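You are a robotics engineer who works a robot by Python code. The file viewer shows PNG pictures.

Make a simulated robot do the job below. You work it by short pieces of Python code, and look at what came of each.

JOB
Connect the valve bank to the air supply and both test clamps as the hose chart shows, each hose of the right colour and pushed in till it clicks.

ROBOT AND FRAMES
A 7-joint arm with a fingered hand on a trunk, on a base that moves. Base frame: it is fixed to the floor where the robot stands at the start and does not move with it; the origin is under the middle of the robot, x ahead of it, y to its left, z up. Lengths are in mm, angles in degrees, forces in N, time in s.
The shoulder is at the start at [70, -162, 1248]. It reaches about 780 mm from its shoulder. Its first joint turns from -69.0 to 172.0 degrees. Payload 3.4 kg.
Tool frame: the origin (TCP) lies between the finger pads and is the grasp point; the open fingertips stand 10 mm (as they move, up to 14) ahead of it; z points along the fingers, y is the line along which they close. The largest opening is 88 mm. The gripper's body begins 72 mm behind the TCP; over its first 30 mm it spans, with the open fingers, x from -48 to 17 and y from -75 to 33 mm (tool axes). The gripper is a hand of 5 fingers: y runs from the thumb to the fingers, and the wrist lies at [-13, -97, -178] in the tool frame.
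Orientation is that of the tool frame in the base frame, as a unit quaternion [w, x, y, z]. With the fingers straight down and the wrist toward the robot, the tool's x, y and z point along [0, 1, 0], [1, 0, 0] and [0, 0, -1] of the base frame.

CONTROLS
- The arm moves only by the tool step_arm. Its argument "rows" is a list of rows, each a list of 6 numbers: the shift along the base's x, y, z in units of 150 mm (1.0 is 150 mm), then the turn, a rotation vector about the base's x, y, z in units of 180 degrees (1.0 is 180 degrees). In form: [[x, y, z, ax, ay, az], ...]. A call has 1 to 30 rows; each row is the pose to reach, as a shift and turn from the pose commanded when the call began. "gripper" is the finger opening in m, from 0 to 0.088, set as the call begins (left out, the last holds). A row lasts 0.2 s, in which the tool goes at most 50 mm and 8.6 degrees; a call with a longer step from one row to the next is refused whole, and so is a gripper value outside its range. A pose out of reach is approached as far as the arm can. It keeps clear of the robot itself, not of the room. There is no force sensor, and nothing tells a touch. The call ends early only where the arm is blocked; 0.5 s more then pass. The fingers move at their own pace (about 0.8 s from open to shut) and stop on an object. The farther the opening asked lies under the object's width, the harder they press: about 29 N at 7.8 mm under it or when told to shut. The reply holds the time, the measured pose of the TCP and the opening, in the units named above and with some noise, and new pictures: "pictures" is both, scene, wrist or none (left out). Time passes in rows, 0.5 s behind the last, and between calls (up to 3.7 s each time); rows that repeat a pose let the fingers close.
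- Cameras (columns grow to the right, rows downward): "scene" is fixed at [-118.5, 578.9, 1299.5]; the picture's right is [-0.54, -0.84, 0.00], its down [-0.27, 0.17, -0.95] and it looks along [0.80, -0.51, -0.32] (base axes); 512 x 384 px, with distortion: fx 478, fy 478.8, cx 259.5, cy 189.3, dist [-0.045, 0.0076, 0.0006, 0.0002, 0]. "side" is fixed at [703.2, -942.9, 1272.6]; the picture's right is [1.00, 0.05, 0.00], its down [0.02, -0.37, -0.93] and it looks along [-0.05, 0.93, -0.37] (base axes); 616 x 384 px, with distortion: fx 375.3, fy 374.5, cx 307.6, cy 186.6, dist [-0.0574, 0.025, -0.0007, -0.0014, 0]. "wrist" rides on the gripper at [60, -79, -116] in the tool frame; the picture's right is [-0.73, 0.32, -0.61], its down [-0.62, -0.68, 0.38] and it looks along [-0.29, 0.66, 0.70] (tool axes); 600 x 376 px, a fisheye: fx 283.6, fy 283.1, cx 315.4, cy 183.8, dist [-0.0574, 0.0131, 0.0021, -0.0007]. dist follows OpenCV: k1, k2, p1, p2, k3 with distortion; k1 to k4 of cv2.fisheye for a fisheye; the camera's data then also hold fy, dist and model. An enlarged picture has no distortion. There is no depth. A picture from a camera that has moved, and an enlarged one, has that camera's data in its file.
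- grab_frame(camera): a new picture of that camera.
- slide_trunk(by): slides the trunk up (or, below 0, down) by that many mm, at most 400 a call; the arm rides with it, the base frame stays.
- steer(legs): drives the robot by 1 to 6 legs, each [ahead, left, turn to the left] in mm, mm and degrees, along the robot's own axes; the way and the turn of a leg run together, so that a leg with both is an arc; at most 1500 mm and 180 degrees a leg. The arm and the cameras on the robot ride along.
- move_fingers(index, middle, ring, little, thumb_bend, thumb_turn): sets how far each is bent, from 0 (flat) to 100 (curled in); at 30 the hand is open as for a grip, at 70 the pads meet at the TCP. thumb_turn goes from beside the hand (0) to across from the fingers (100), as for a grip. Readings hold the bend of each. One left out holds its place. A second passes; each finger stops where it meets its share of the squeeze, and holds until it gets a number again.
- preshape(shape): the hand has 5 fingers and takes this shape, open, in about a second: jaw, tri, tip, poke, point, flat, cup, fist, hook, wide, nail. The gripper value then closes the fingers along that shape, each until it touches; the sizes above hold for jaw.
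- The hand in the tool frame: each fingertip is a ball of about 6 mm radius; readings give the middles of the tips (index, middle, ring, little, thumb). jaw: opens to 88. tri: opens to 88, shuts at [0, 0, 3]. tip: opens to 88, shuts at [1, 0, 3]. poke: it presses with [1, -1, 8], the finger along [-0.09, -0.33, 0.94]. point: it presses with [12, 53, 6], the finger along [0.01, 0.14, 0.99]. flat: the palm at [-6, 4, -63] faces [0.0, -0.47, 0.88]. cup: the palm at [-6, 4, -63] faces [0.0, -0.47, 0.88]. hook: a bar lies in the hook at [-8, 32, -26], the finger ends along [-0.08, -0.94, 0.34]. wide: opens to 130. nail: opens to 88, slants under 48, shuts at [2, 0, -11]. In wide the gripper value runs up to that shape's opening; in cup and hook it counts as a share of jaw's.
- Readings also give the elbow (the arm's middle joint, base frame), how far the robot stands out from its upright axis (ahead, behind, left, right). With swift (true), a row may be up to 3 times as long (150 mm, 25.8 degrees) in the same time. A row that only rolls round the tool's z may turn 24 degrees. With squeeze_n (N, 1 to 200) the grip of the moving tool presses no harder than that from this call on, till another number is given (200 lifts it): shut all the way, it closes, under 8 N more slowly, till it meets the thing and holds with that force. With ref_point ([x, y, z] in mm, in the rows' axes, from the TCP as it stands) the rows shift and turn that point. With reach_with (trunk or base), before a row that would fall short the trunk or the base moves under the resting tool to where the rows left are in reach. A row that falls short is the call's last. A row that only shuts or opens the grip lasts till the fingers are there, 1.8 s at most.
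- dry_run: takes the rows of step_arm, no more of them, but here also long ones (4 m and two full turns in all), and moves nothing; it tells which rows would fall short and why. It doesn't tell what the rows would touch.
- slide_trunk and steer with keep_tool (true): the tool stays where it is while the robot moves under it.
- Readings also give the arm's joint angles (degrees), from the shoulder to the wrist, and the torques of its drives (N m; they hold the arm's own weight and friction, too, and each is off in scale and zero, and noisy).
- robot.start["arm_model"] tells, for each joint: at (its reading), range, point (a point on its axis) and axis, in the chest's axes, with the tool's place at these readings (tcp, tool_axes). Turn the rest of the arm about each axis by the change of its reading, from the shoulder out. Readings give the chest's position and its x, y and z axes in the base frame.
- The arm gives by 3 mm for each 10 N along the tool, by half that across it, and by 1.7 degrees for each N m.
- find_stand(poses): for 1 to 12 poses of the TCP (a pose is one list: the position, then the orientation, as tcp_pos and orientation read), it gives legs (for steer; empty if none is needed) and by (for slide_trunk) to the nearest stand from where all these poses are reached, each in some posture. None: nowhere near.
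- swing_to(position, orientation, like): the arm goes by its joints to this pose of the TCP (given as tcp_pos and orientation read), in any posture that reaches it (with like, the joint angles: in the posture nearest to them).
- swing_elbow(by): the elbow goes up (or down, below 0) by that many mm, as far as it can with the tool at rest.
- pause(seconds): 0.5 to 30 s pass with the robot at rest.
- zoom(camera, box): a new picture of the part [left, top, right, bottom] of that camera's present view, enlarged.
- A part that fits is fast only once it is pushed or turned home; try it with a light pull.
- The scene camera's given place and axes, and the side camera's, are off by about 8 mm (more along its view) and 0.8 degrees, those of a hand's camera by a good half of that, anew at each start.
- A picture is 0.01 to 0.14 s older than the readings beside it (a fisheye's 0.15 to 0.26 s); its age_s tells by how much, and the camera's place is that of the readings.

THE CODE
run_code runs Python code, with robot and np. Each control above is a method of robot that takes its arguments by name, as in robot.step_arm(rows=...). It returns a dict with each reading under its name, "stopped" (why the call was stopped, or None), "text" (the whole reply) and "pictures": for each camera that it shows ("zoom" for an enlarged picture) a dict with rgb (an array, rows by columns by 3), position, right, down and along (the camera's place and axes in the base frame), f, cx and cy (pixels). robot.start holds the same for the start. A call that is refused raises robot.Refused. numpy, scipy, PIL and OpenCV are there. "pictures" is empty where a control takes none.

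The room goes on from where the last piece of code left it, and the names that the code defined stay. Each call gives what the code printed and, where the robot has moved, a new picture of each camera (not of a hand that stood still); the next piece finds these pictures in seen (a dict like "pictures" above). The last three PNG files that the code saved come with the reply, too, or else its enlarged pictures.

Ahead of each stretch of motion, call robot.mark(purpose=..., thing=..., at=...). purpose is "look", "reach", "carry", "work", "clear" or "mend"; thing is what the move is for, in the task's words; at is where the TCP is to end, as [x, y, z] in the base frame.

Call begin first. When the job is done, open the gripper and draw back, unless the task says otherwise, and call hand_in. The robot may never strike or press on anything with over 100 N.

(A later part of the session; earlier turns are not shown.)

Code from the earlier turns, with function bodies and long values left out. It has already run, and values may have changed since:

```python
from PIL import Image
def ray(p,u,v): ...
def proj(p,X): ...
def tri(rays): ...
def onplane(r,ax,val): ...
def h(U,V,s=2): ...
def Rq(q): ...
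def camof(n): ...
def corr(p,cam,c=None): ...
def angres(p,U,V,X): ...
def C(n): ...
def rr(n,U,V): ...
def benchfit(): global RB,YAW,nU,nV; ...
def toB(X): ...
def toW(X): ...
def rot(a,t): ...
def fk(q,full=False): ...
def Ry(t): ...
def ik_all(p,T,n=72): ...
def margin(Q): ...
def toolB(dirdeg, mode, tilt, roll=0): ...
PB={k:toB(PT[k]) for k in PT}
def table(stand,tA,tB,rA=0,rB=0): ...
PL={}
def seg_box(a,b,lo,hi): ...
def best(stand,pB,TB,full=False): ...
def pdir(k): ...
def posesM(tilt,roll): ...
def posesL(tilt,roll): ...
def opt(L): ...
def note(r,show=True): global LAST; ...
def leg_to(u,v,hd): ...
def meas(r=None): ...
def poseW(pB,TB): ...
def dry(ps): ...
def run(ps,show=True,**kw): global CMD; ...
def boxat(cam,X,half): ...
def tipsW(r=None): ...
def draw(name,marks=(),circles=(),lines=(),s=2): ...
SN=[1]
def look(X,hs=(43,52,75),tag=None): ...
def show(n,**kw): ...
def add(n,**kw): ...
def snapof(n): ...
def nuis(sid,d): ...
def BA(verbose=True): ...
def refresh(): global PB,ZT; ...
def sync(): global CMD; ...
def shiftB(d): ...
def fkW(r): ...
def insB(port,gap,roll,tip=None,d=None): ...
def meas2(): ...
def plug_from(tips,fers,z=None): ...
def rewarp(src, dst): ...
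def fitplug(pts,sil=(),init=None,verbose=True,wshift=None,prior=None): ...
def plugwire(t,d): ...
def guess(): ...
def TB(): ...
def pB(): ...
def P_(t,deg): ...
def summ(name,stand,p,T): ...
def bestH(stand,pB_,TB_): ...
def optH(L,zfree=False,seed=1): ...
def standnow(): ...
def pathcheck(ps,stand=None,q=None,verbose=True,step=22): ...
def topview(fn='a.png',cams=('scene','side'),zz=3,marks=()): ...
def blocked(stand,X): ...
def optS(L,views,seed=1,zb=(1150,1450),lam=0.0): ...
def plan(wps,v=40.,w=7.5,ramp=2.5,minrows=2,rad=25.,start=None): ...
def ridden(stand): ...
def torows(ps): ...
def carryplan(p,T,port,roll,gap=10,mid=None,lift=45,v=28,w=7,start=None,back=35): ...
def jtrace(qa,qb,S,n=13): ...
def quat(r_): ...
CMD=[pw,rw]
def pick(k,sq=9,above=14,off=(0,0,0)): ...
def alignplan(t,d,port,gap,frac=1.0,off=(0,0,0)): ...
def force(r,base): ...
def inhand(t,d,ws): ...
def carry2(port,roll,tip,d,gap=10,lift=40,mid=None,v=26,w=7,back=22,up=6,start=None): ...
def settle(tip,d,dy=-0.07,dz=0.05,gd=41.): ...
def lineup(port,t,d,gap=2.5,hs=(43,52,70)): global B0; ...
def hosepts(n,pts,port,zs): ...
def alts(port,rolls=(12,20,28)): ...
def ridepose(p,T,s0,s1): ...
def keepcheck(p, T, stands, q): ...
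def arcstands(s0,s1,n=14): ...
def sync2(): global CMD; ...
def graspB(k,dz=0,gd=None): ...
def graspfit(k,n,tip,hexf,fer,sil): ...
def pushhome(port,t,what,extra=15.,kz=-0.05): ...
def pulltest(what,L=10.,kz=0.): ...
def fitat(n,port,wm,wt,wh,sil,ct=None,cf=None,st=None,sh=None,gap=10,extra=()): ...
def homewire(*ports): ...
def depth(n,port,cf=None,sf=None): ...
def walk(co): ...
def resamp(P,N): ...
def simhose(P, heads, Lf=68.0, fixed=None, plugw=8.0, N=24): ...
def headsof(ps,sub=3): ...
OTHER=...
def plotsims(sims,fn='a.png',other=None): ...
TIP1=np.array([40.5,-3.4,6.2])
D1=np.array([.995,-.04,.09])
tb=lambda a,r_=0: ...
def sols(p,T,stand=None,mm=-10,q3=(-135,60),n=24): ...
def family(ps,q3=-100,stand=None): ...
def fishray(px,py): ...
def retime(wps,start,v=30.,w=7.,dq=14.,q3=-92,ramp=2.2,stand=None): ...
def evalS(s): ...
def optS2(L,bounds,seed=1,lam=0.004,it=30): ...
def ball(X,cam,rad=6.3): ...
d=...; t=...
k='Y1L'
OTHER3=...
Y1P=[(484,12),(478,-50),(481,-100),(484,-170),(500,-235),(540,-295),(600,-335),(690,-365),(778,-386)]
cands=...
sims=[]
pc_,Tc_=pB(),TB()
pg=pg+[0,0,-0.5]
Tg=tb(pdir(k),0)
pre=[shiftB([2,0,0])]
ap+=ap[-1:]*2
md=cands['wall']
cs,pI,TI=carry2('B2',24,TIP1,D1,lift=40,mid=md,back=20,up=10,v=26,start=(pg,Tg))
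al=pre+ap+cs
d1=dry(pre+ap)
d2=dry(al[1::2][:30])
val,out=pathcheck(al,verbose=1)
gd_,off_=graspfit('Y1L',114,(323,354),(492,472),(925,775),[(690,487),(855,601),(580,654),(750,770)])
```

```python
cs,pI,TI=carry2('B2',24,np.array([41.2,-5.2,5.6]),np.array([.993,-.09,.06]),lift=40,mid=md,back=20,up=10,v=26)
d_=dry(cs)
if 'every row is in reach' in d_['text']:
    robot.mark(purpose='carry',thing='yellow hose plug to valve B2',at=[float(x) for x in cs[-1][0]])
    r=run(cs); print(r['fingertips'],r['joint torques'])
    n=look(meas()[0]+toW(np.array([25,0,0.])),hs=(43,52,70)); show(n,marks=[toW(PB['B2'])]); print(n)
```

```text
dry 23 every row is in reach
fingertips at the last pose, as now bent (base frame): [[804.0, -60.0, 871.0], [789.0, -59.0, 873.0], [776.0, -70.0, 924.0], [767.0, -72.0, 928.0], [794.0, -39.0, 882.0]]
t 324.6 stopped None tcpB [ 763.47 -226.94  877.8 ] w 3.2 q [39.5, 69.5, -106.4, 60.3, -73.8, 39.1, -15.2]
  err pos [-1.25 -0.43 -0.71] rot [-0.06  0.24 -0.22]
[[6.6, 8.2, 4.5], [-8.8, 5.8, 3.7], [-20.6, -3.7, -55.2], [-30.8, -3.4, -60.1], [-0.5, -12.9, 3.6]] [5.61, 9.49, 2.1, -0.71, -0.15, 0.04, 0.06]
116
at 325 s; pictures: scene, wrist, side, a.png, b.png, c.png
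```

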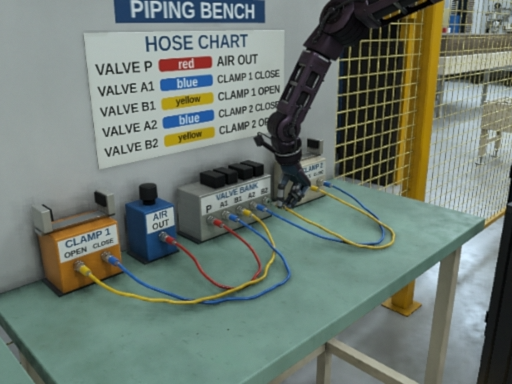

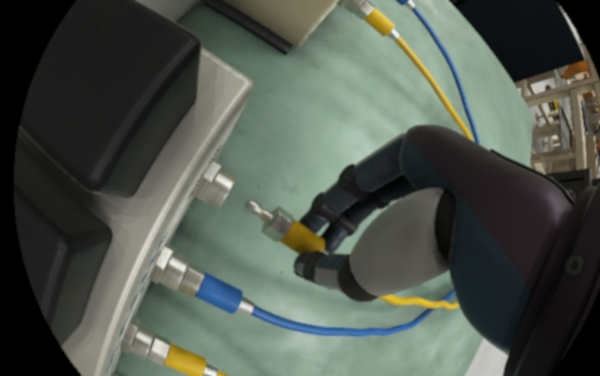

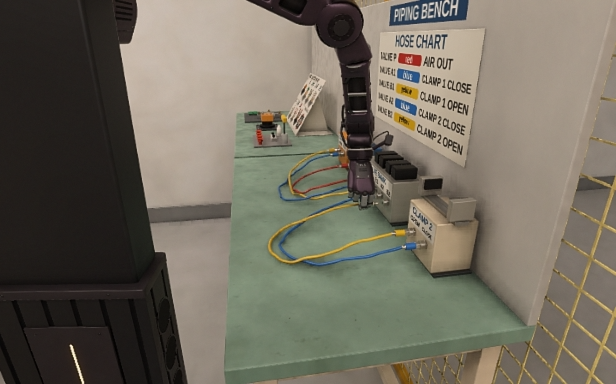

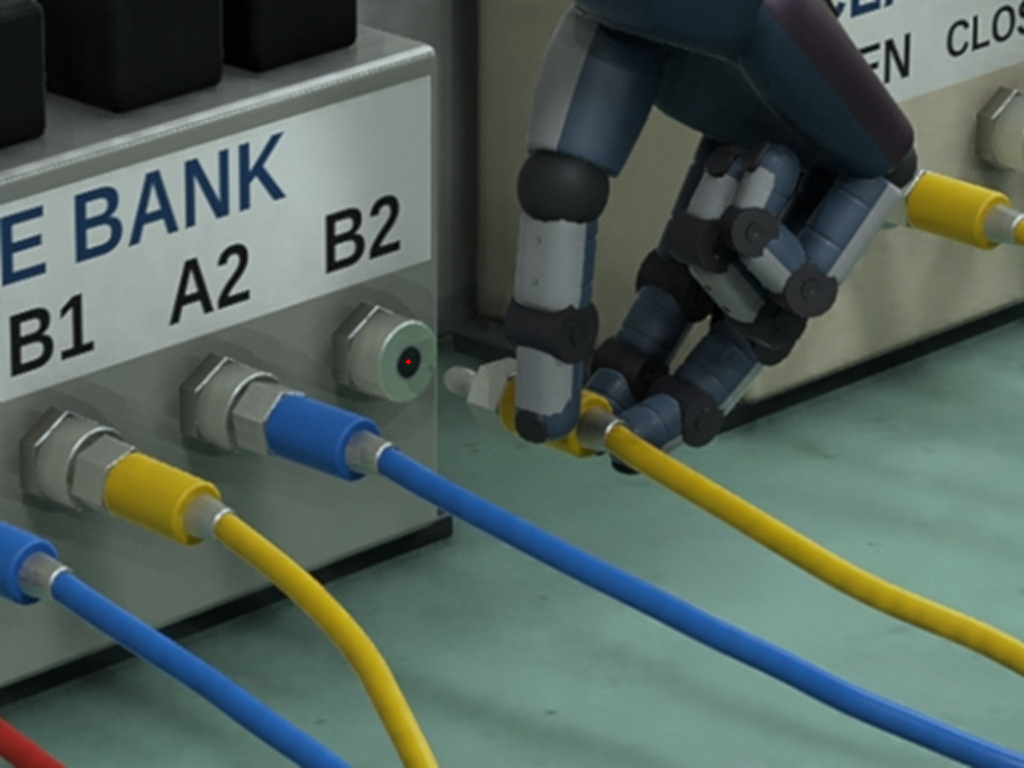

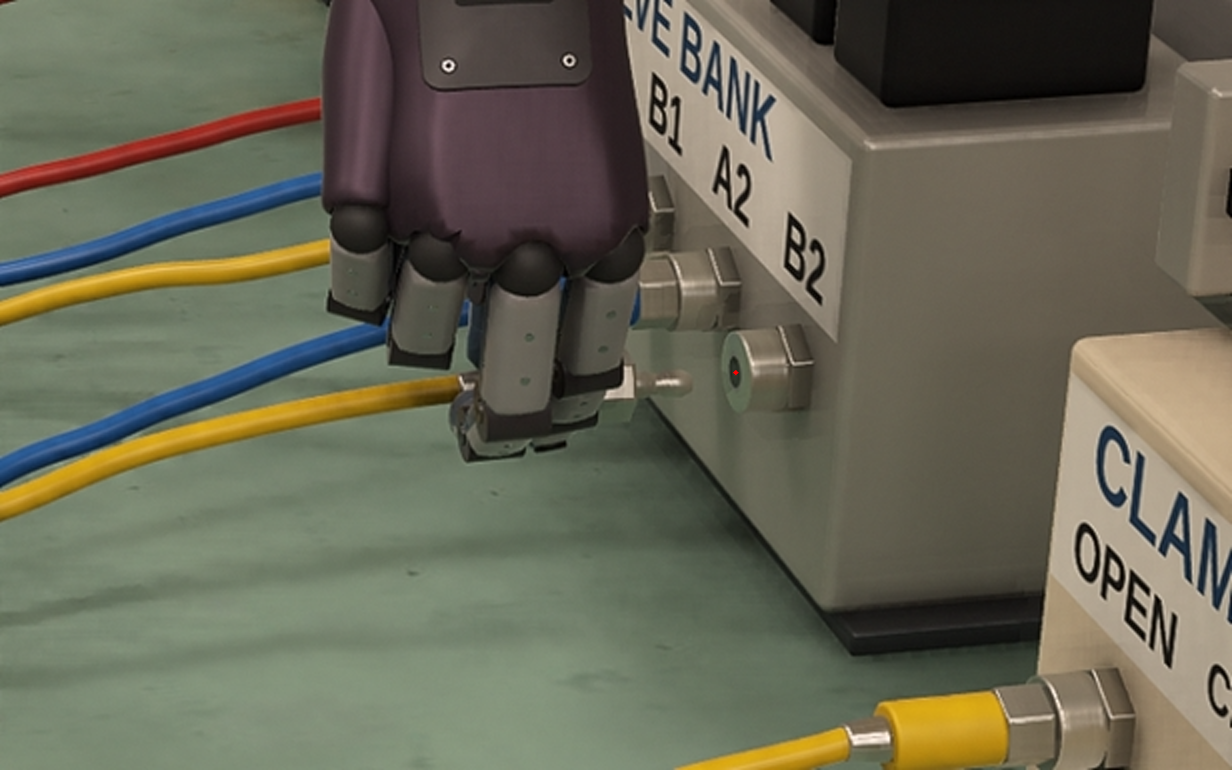

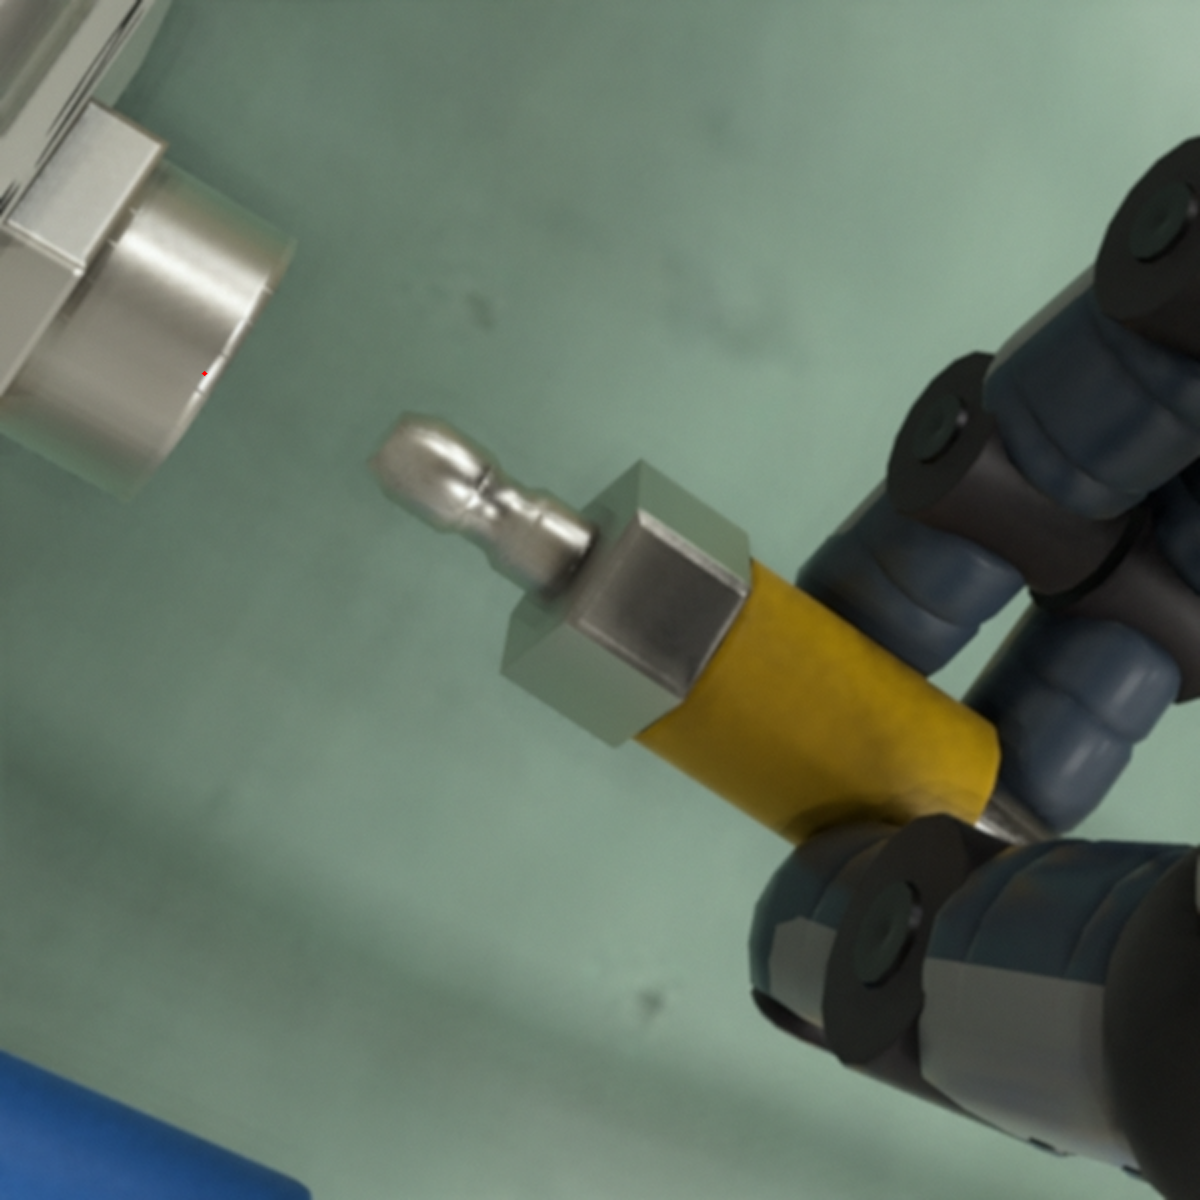

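```python
t,d,ws=fitat(116,'B2',(212,371),(386,439),(571,566),[(775,573),(970,709),(658,754),(775,830)],ct=(449,376),cf=(613,435),st=(693,381),sh=(637,385))
print(t,d,ws)
```

```text
tip [ 806.41 -225.89  875.37] yaw,pitch [-3.91 -0.76] wshift [0.83 0.35 0.39] sd [0.18 0.23 0.24 0.35 0.52] maxres 3.2
tip-port [-10.07  -1.94  -0.88] inhand (array([41.57, -3.82,  5.07]), array([ 1.  , -0.03,  0.04]))
[ 806.41 -225.89  875.37] [ 1.   -0.07 -0.01] [0.83 0.35 0.39]
at 325 s; pictures: a.png, b.png, c.png
```

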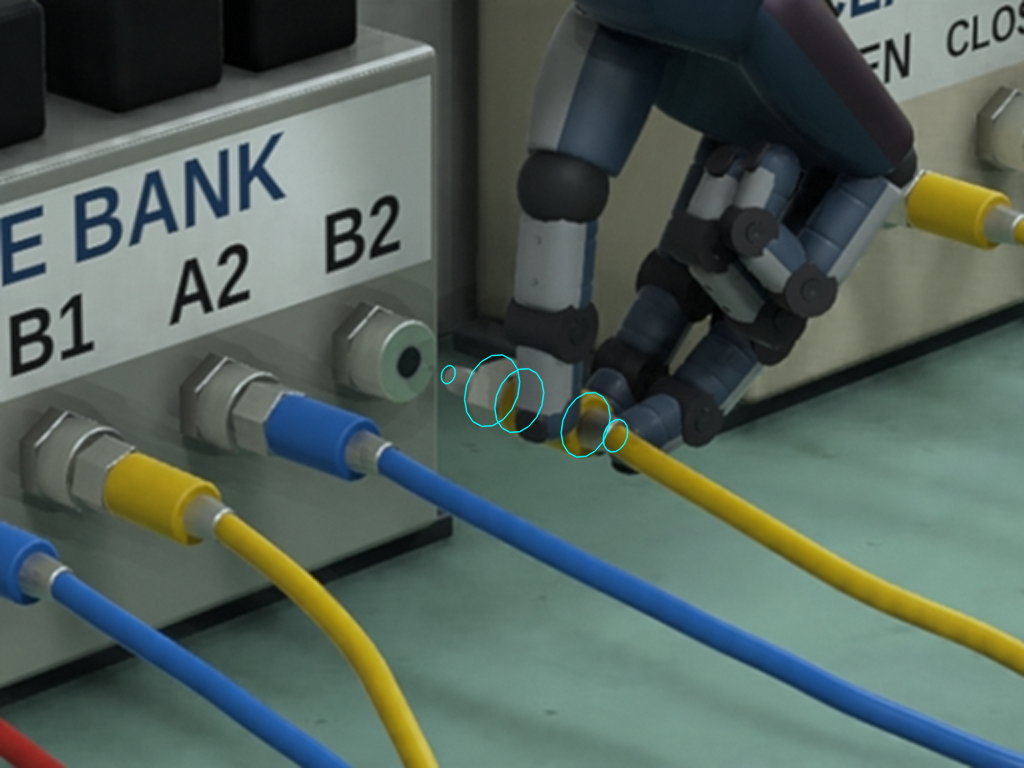

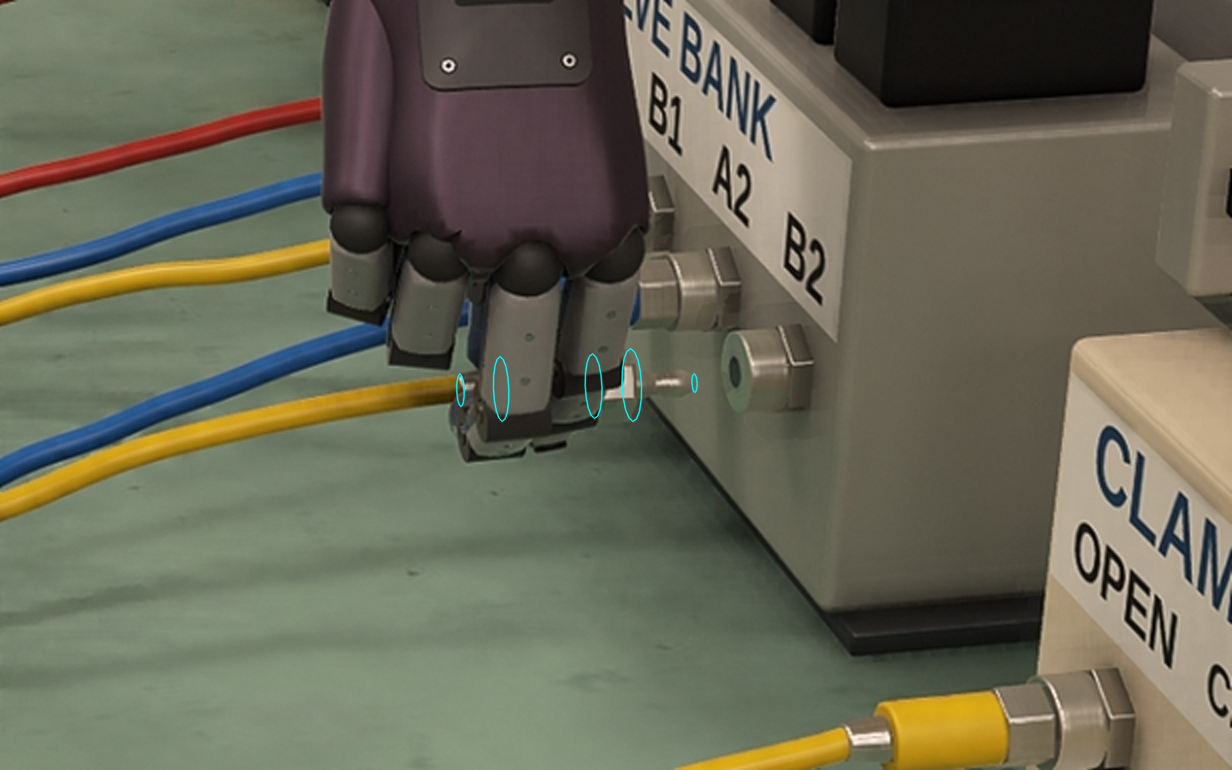

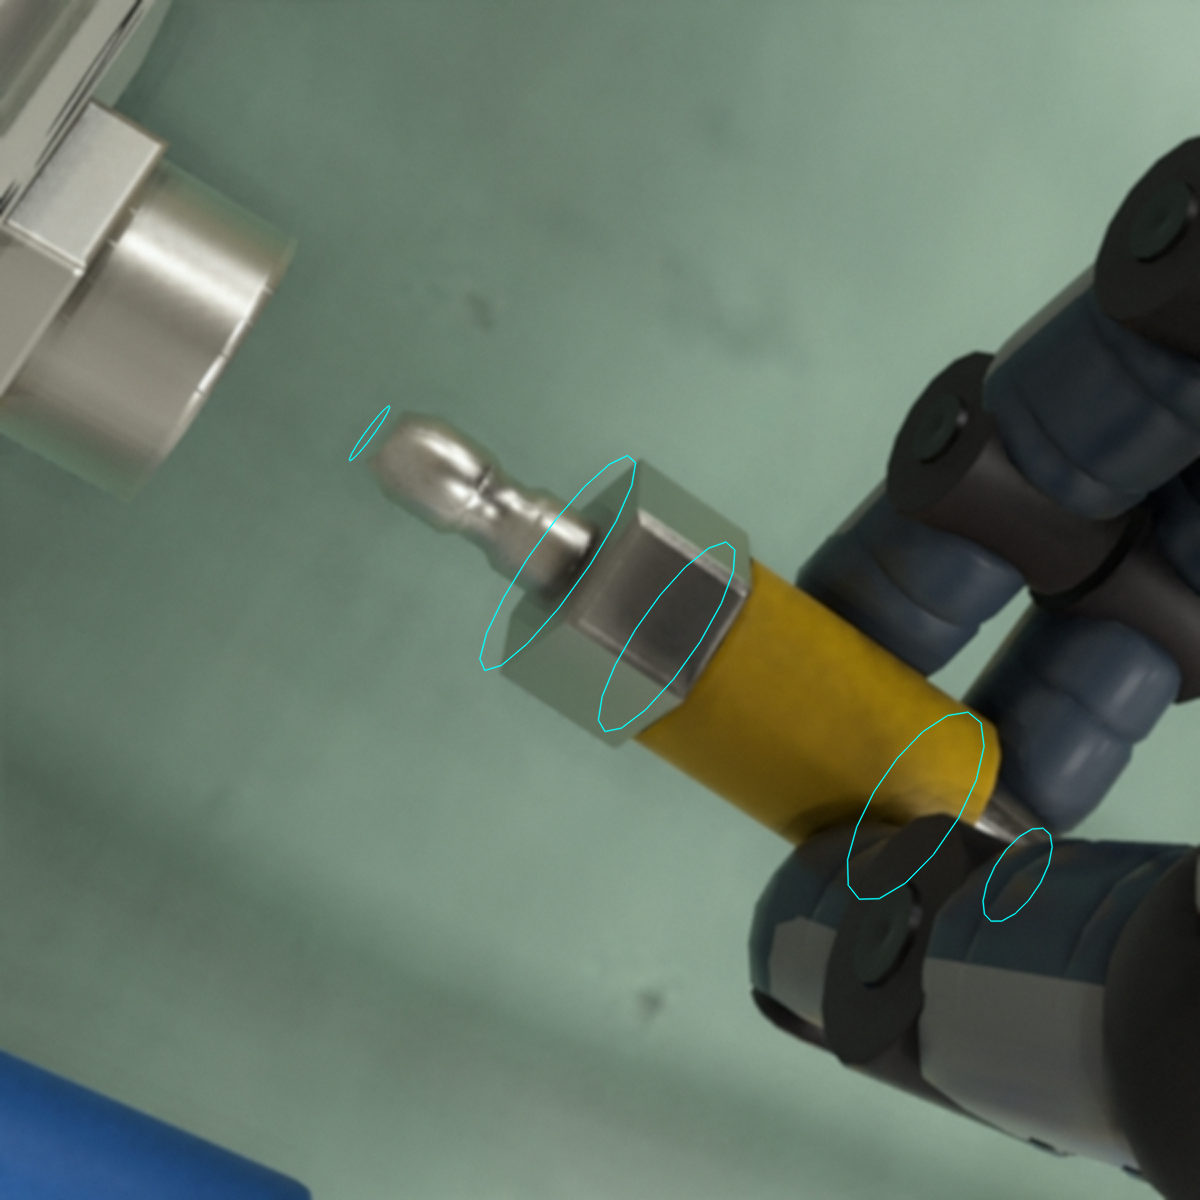

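```python
robot.mark(purpose='carry',thing='yellow hose plug to valve B2',at=[float(x) for x in CMD[0]+toW(np.array([7.,0,0.]))])
lineup('B2',t,d,gap=2.8)
```

```text
[ 7.37 -0.9   0.33]
t 325.7 stopped None tcpB [ 773.15 -229.01  878.2 ] w 3.2 q [39.2, 69.5, -106.5, 59.4, -75.2, 38.4, -18.4]
  err pos [ 1.07 -1.59 -0.64] rot [-0.16  0.23  0.06]
[[6.6, 8.2, 4.5], [-8.8, 5.8, 3.7], [-20.6, -3.7, -55.2], [-30.8, -3.4, -60.1], [-0.5, -12.9, 3.6]] [5.59, 8.63, 2.19, -0.96, -0.11, 0.02, 0.04]
117
at 326 s; pictures: scene, wrist, side, a.png, b.png, c.png
```

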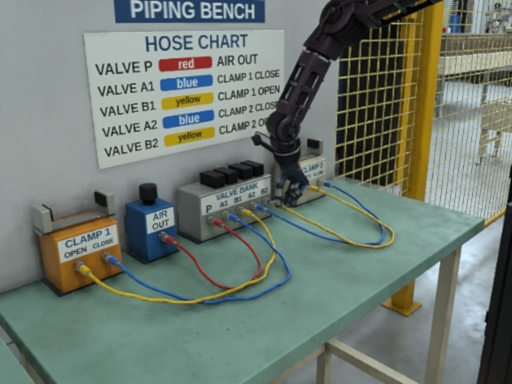

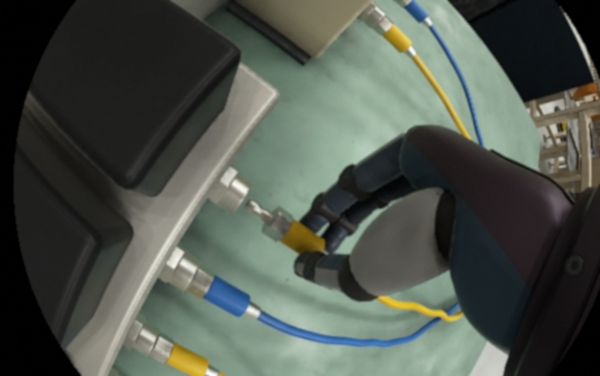

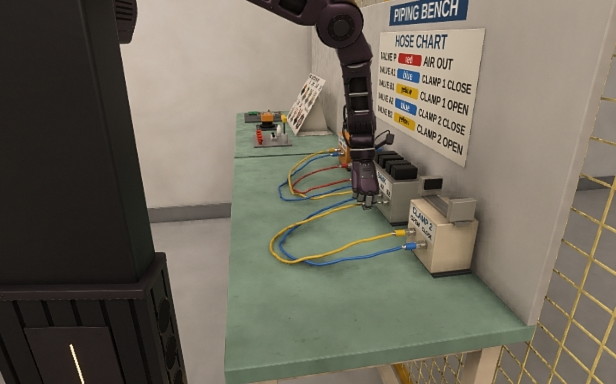

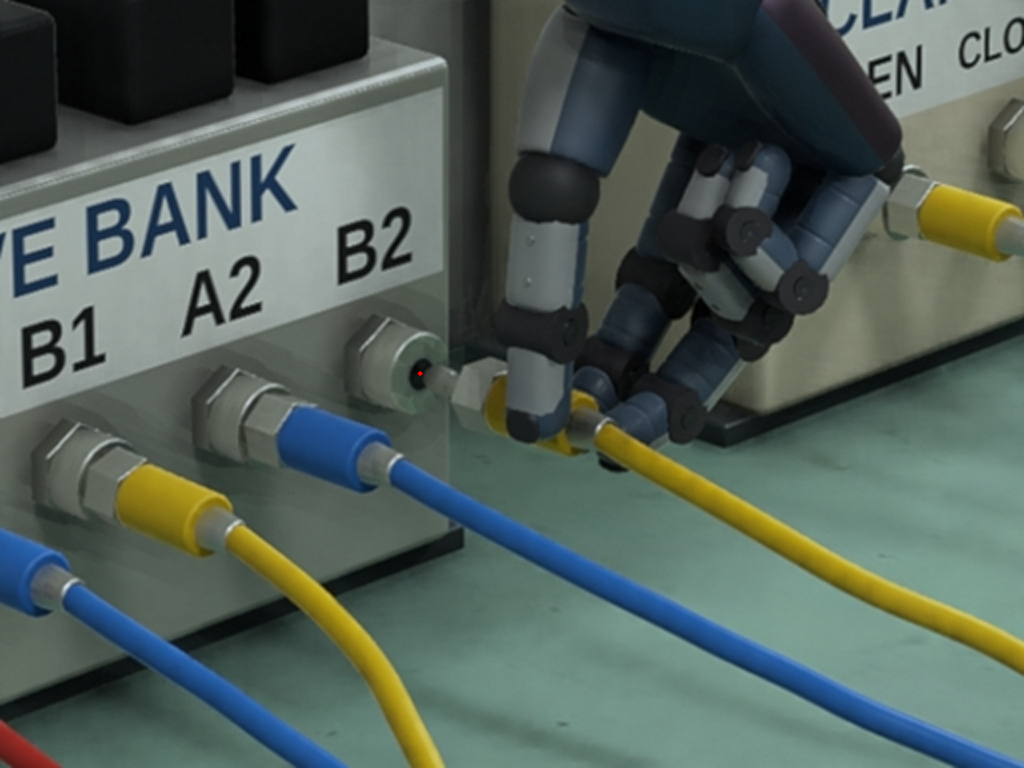

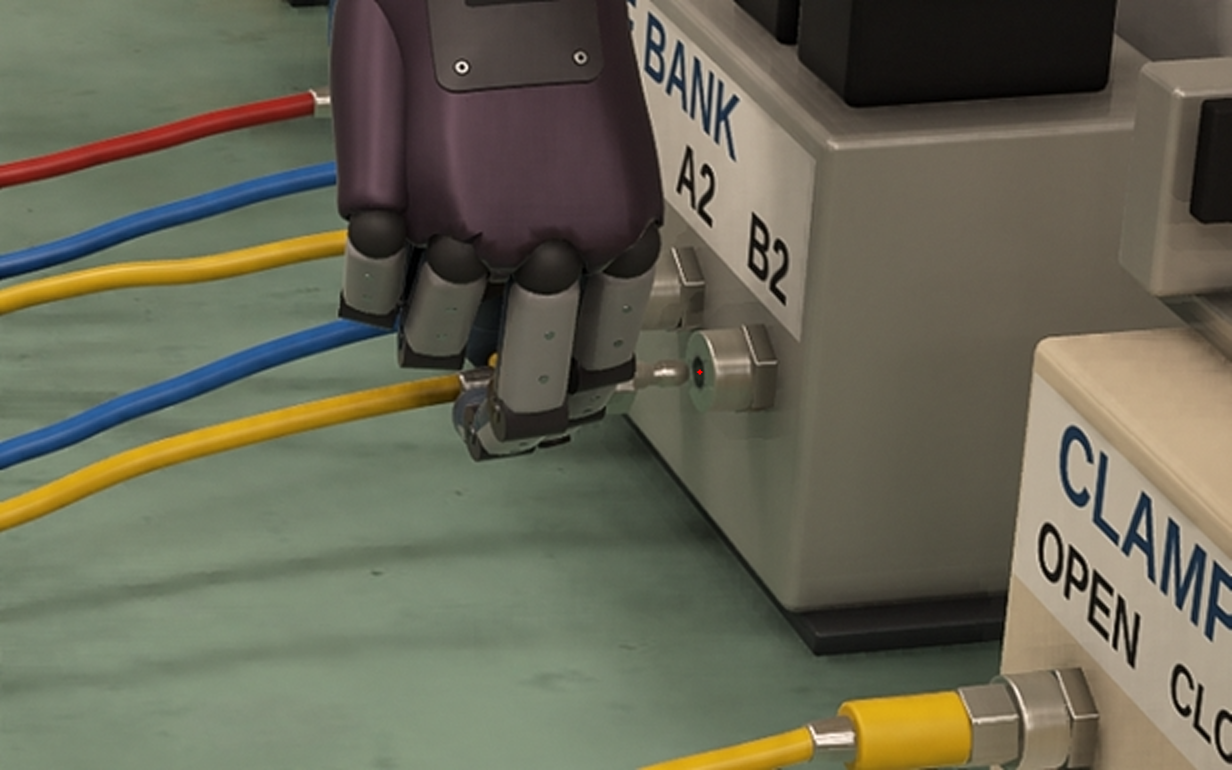

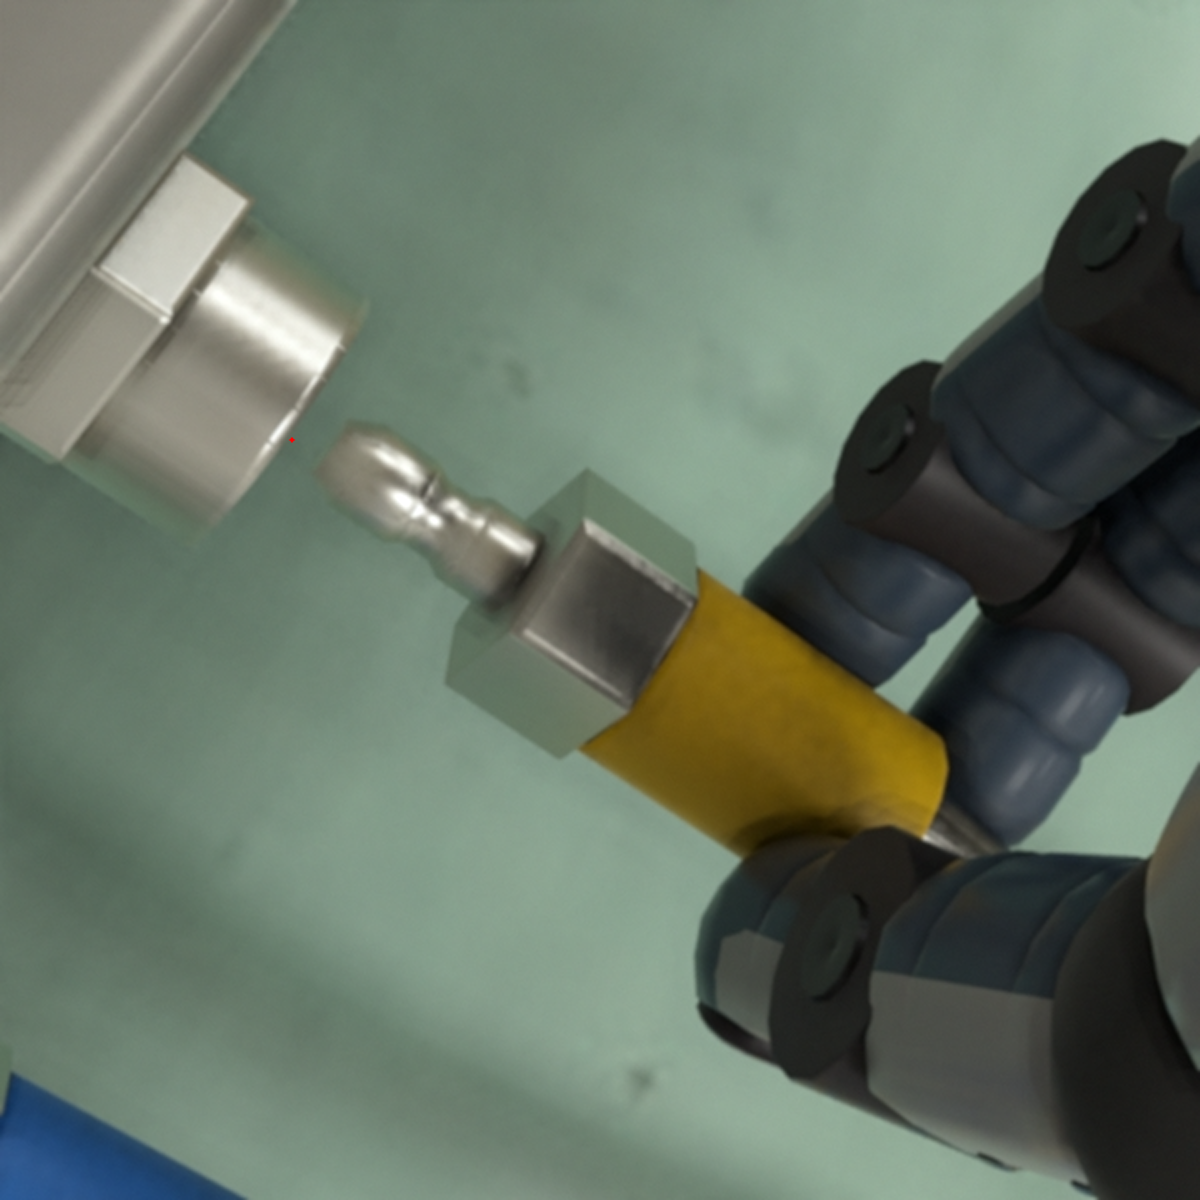

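```python
t,d,ws=fitat(117,'B2',(283,422),(334,450),(518,577),[(722,585),(920,720),(606,765),(722,841)],ct=(433,379),cf=(602,434),st=(687,372),sh=(631,378),gap=3)
```

```text
tip [ 813.75 -224.34  876.01] yaw,pitch [-0.31 -0.66] wshift [-0.41  0.85  1.14] sd [0.18 0.23 0.24 0.35 0.52] maxres 2.8
tip-port [-2.73 -0.4  -0.24] inhand (array([40.97, -3.21,  6.24]), array([ 1.  , -0.01,  0.05]))
at 326 s; pictures: a.png, b.png, c.png
```

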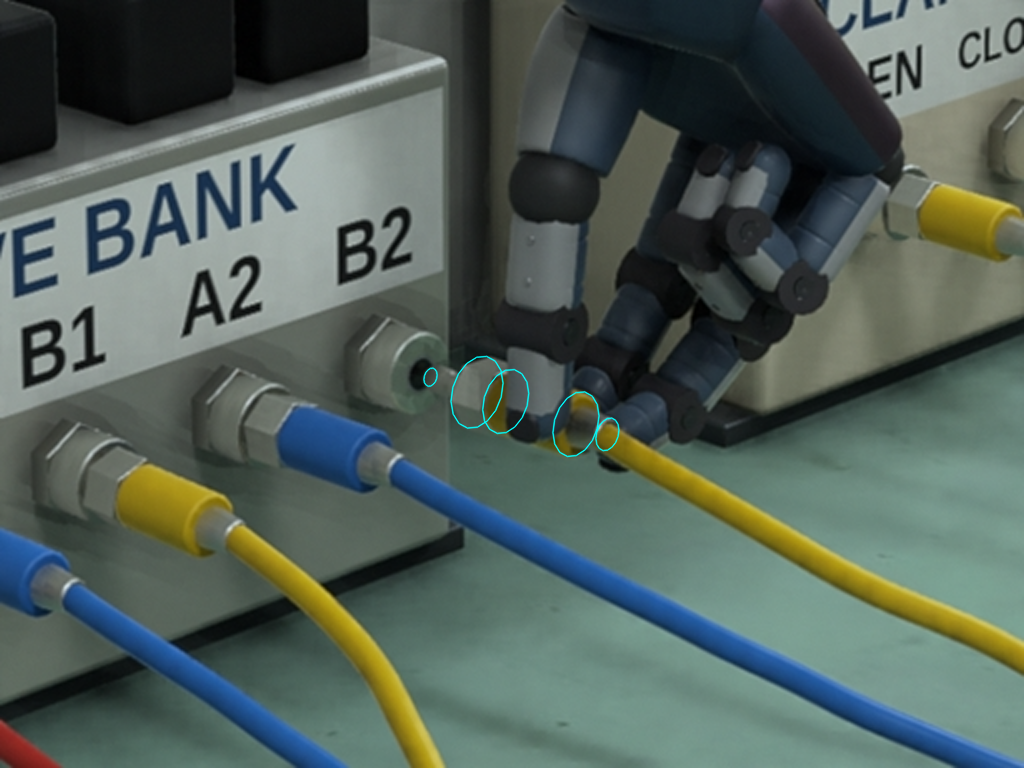

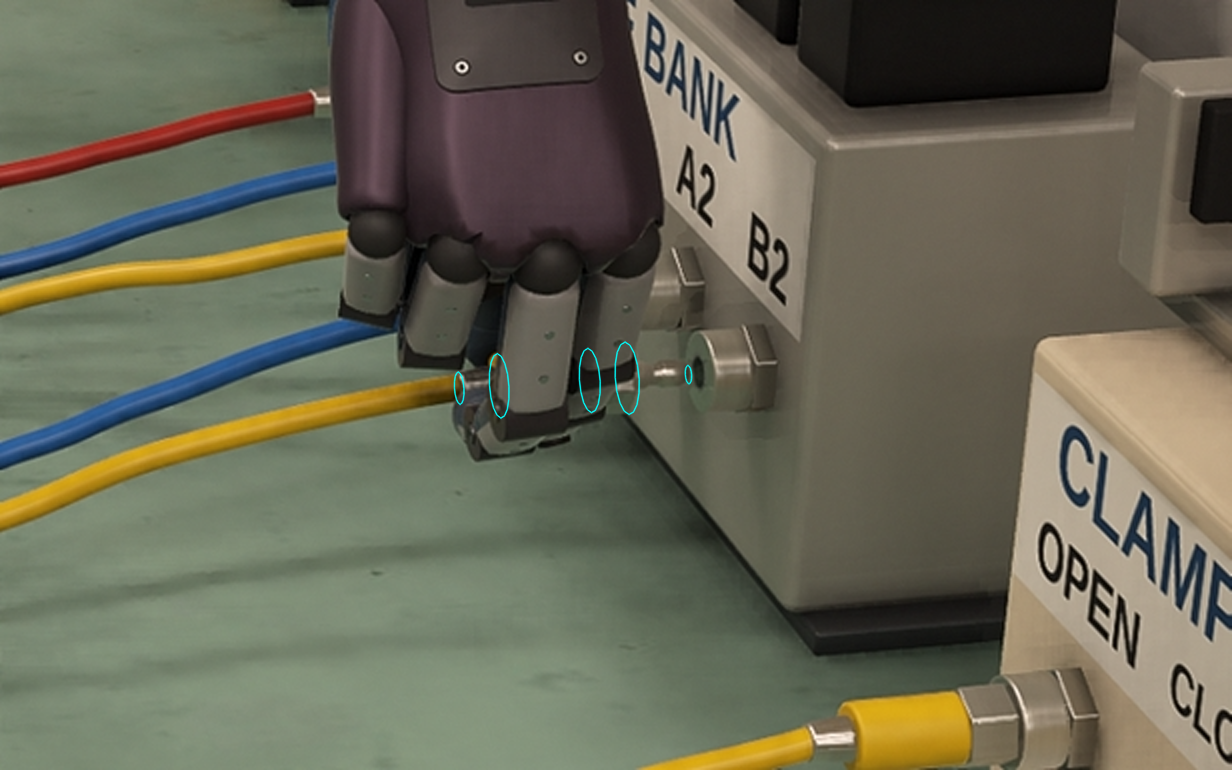

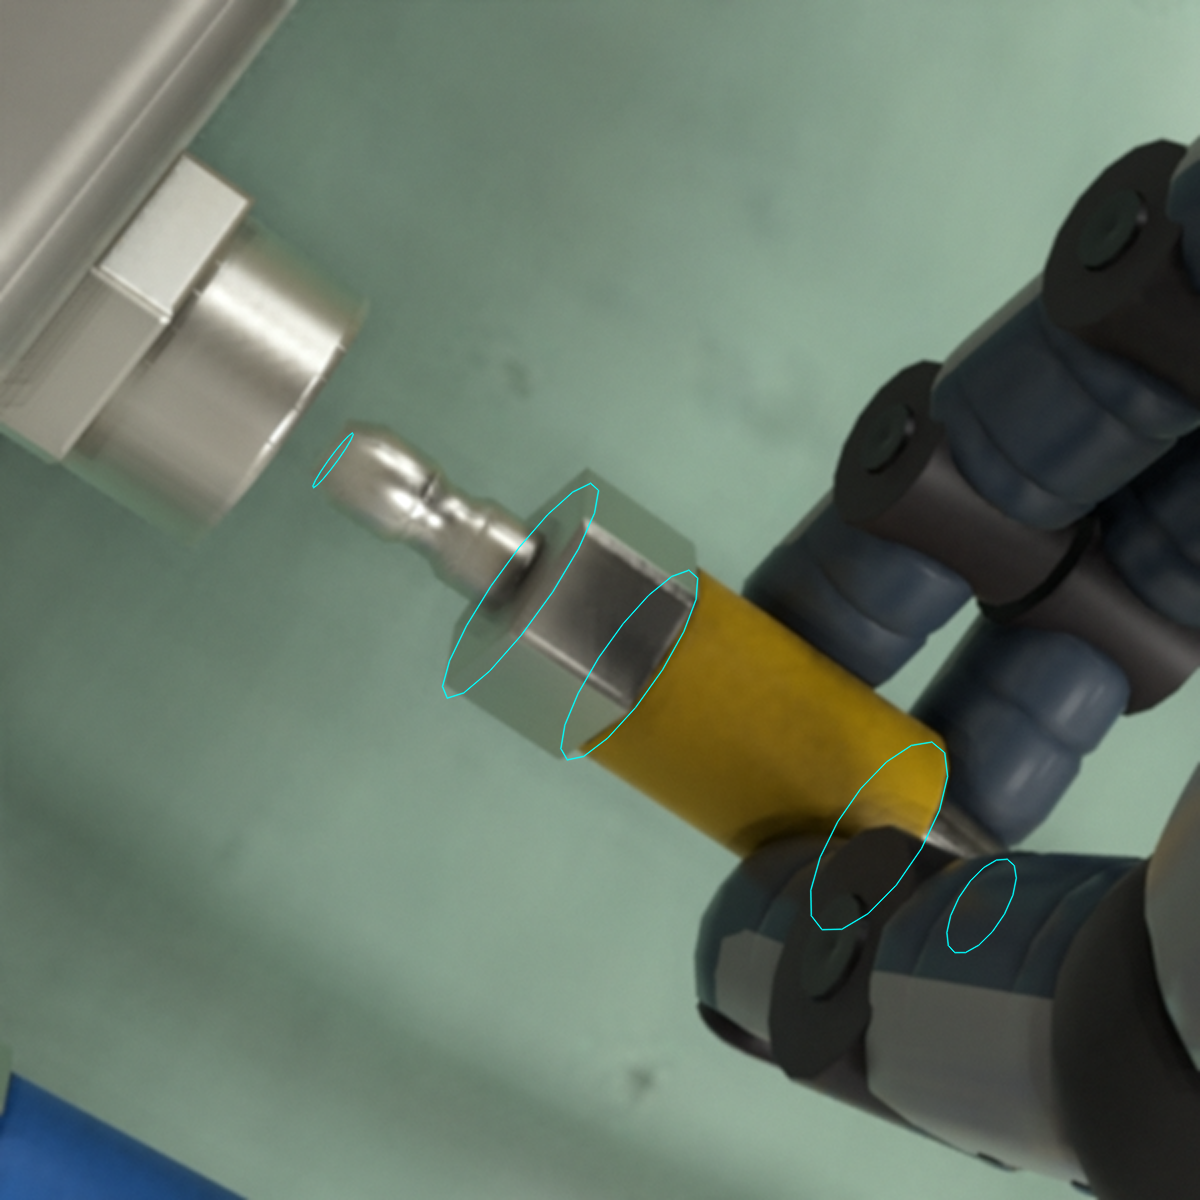

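```python
pushhome('B2',t,'push the yellow hose plug into valve B2 till it clicks',extra=19.,kz=-0.04); show(SN[0],lines=homewire('B2','A2'))
```

```text
t 327.2 stopped None tcpB [ 778.41 -226.6   879.8 ] w 3.2 q [38.5, 68.8, -105.5, 56.5, -72.9, 39.2, -21.6]
  err pos [-1.41  0.41  0.71] rot [-0.05  0.24 -0.05]
[[6.6, 8.2, 4.5], [-8.8, 5.8, 3.7], [-20.6, -3.7, -55.2], [-30.8, -3.4, -60.1], [-0.5, -12.9, 3.6]] [4.96, 10.14, 2.59, -2.43, -0.25, -0.12, 0.05] [1.16 0.48 6.23]
t 329.1 stopped None tcpB [ 792.61 -228.14  876.9 ] w 2.8 q [35.9, 66.2, -102.4, 48.2, -66.9, 41.9, -30.3]
  err pos [-6.2  -1.12 -1.43] rot [-0.11  0.68  0.15]
[[6.6, 8.2, 4.5], [-8.8, 5.8, 3.7], [-20.6, -3.7, -55.2], [-30.8, -3.4, -60.1], [-3.2, -13.5, 3.4]] [6.72, 15.41, 2.65, -6.76, -1.29, -1.7, 0.34] [13.72  1.44  1.92]
118
at 329 s; pictures: scene, wrist, side, a.png, b.png, c.png
```

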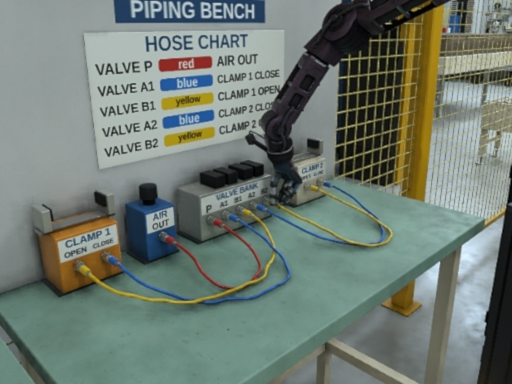

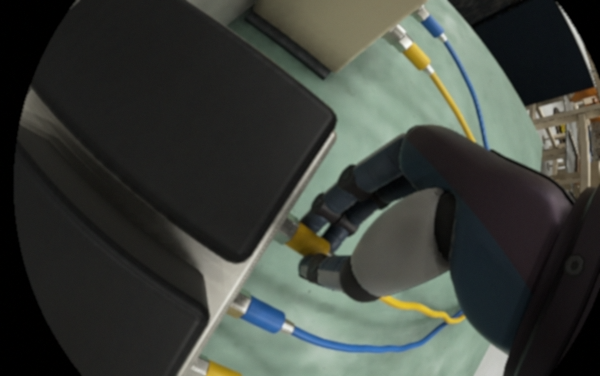

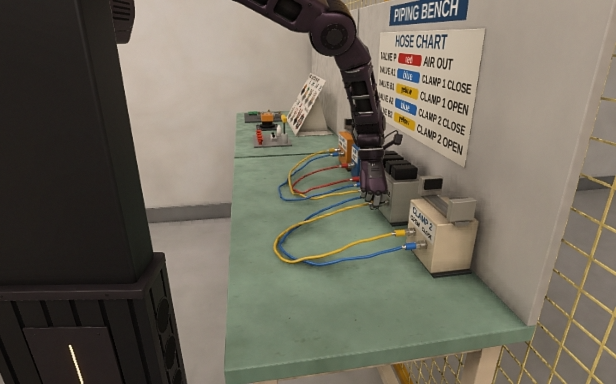

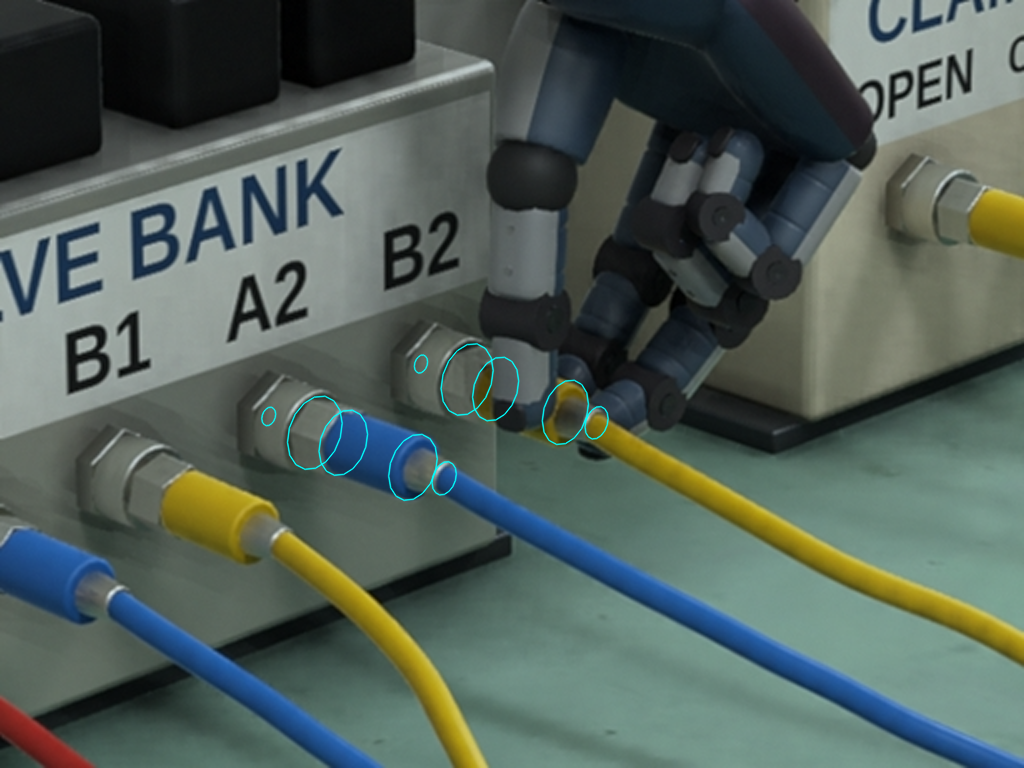

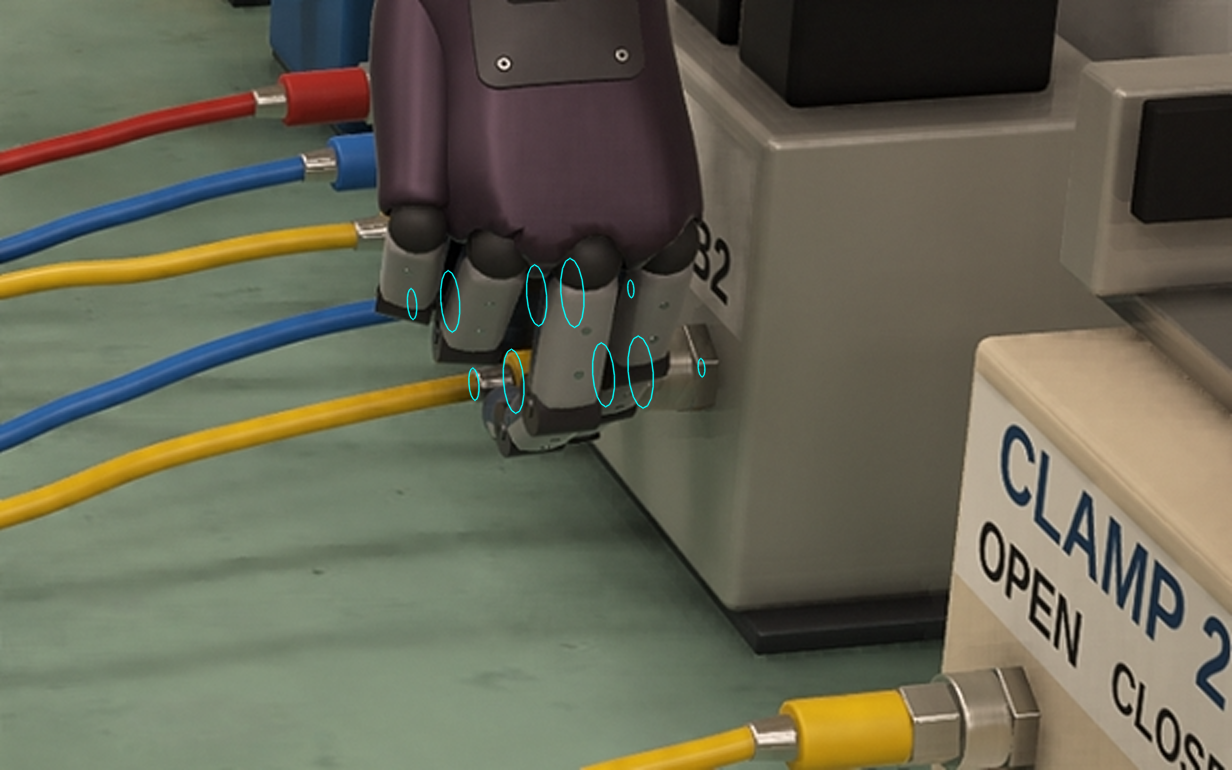

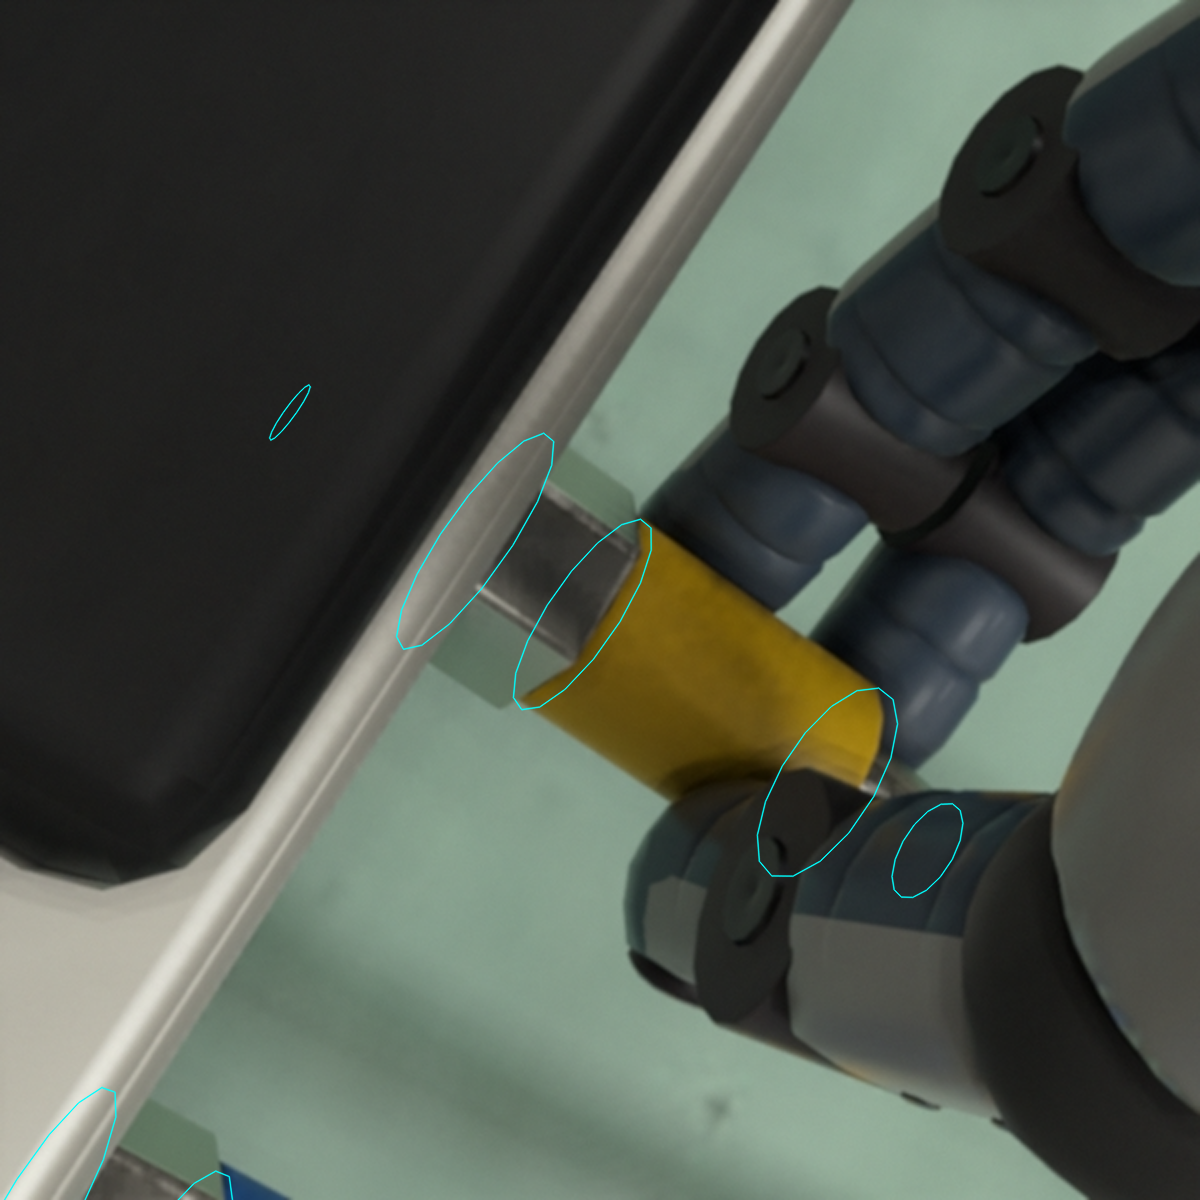

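```python
r=pulltest('the yellow hose plug in valve B2',L=14.5)
n=look(meas()[0]+toW(np.array([15,0,0.])),hs=(43,52,70)); show(n,lines=homewire('B2','A2')); print(n)
```

```text
t 330.4 stopped None tcpB [ 787.8  -227.67  878.  ] w 1.6 q [37.7, 68.4, -104.5, 54.3, -71.7, 39.7, -23.6]
  err pos [ 3.48 -0.66 -0.33] rot [ 0.01 -0.19 -0.26]
[[8.6, 8.4, 4.0], [-7.5, 6.0, 3.5], [-20.6, -3.7, -55.2], [-30.8, -3.4, -60.1], [0.0, -13.2, 2.6]] [5.19, 7.13, 2.16, 1.14, 0.39, 0.52, -0.11] [-5.56 -0.01  1.2 ]
119
at 330 s; pictures: scene, wrist, side, a.png, b.png, c.png
```

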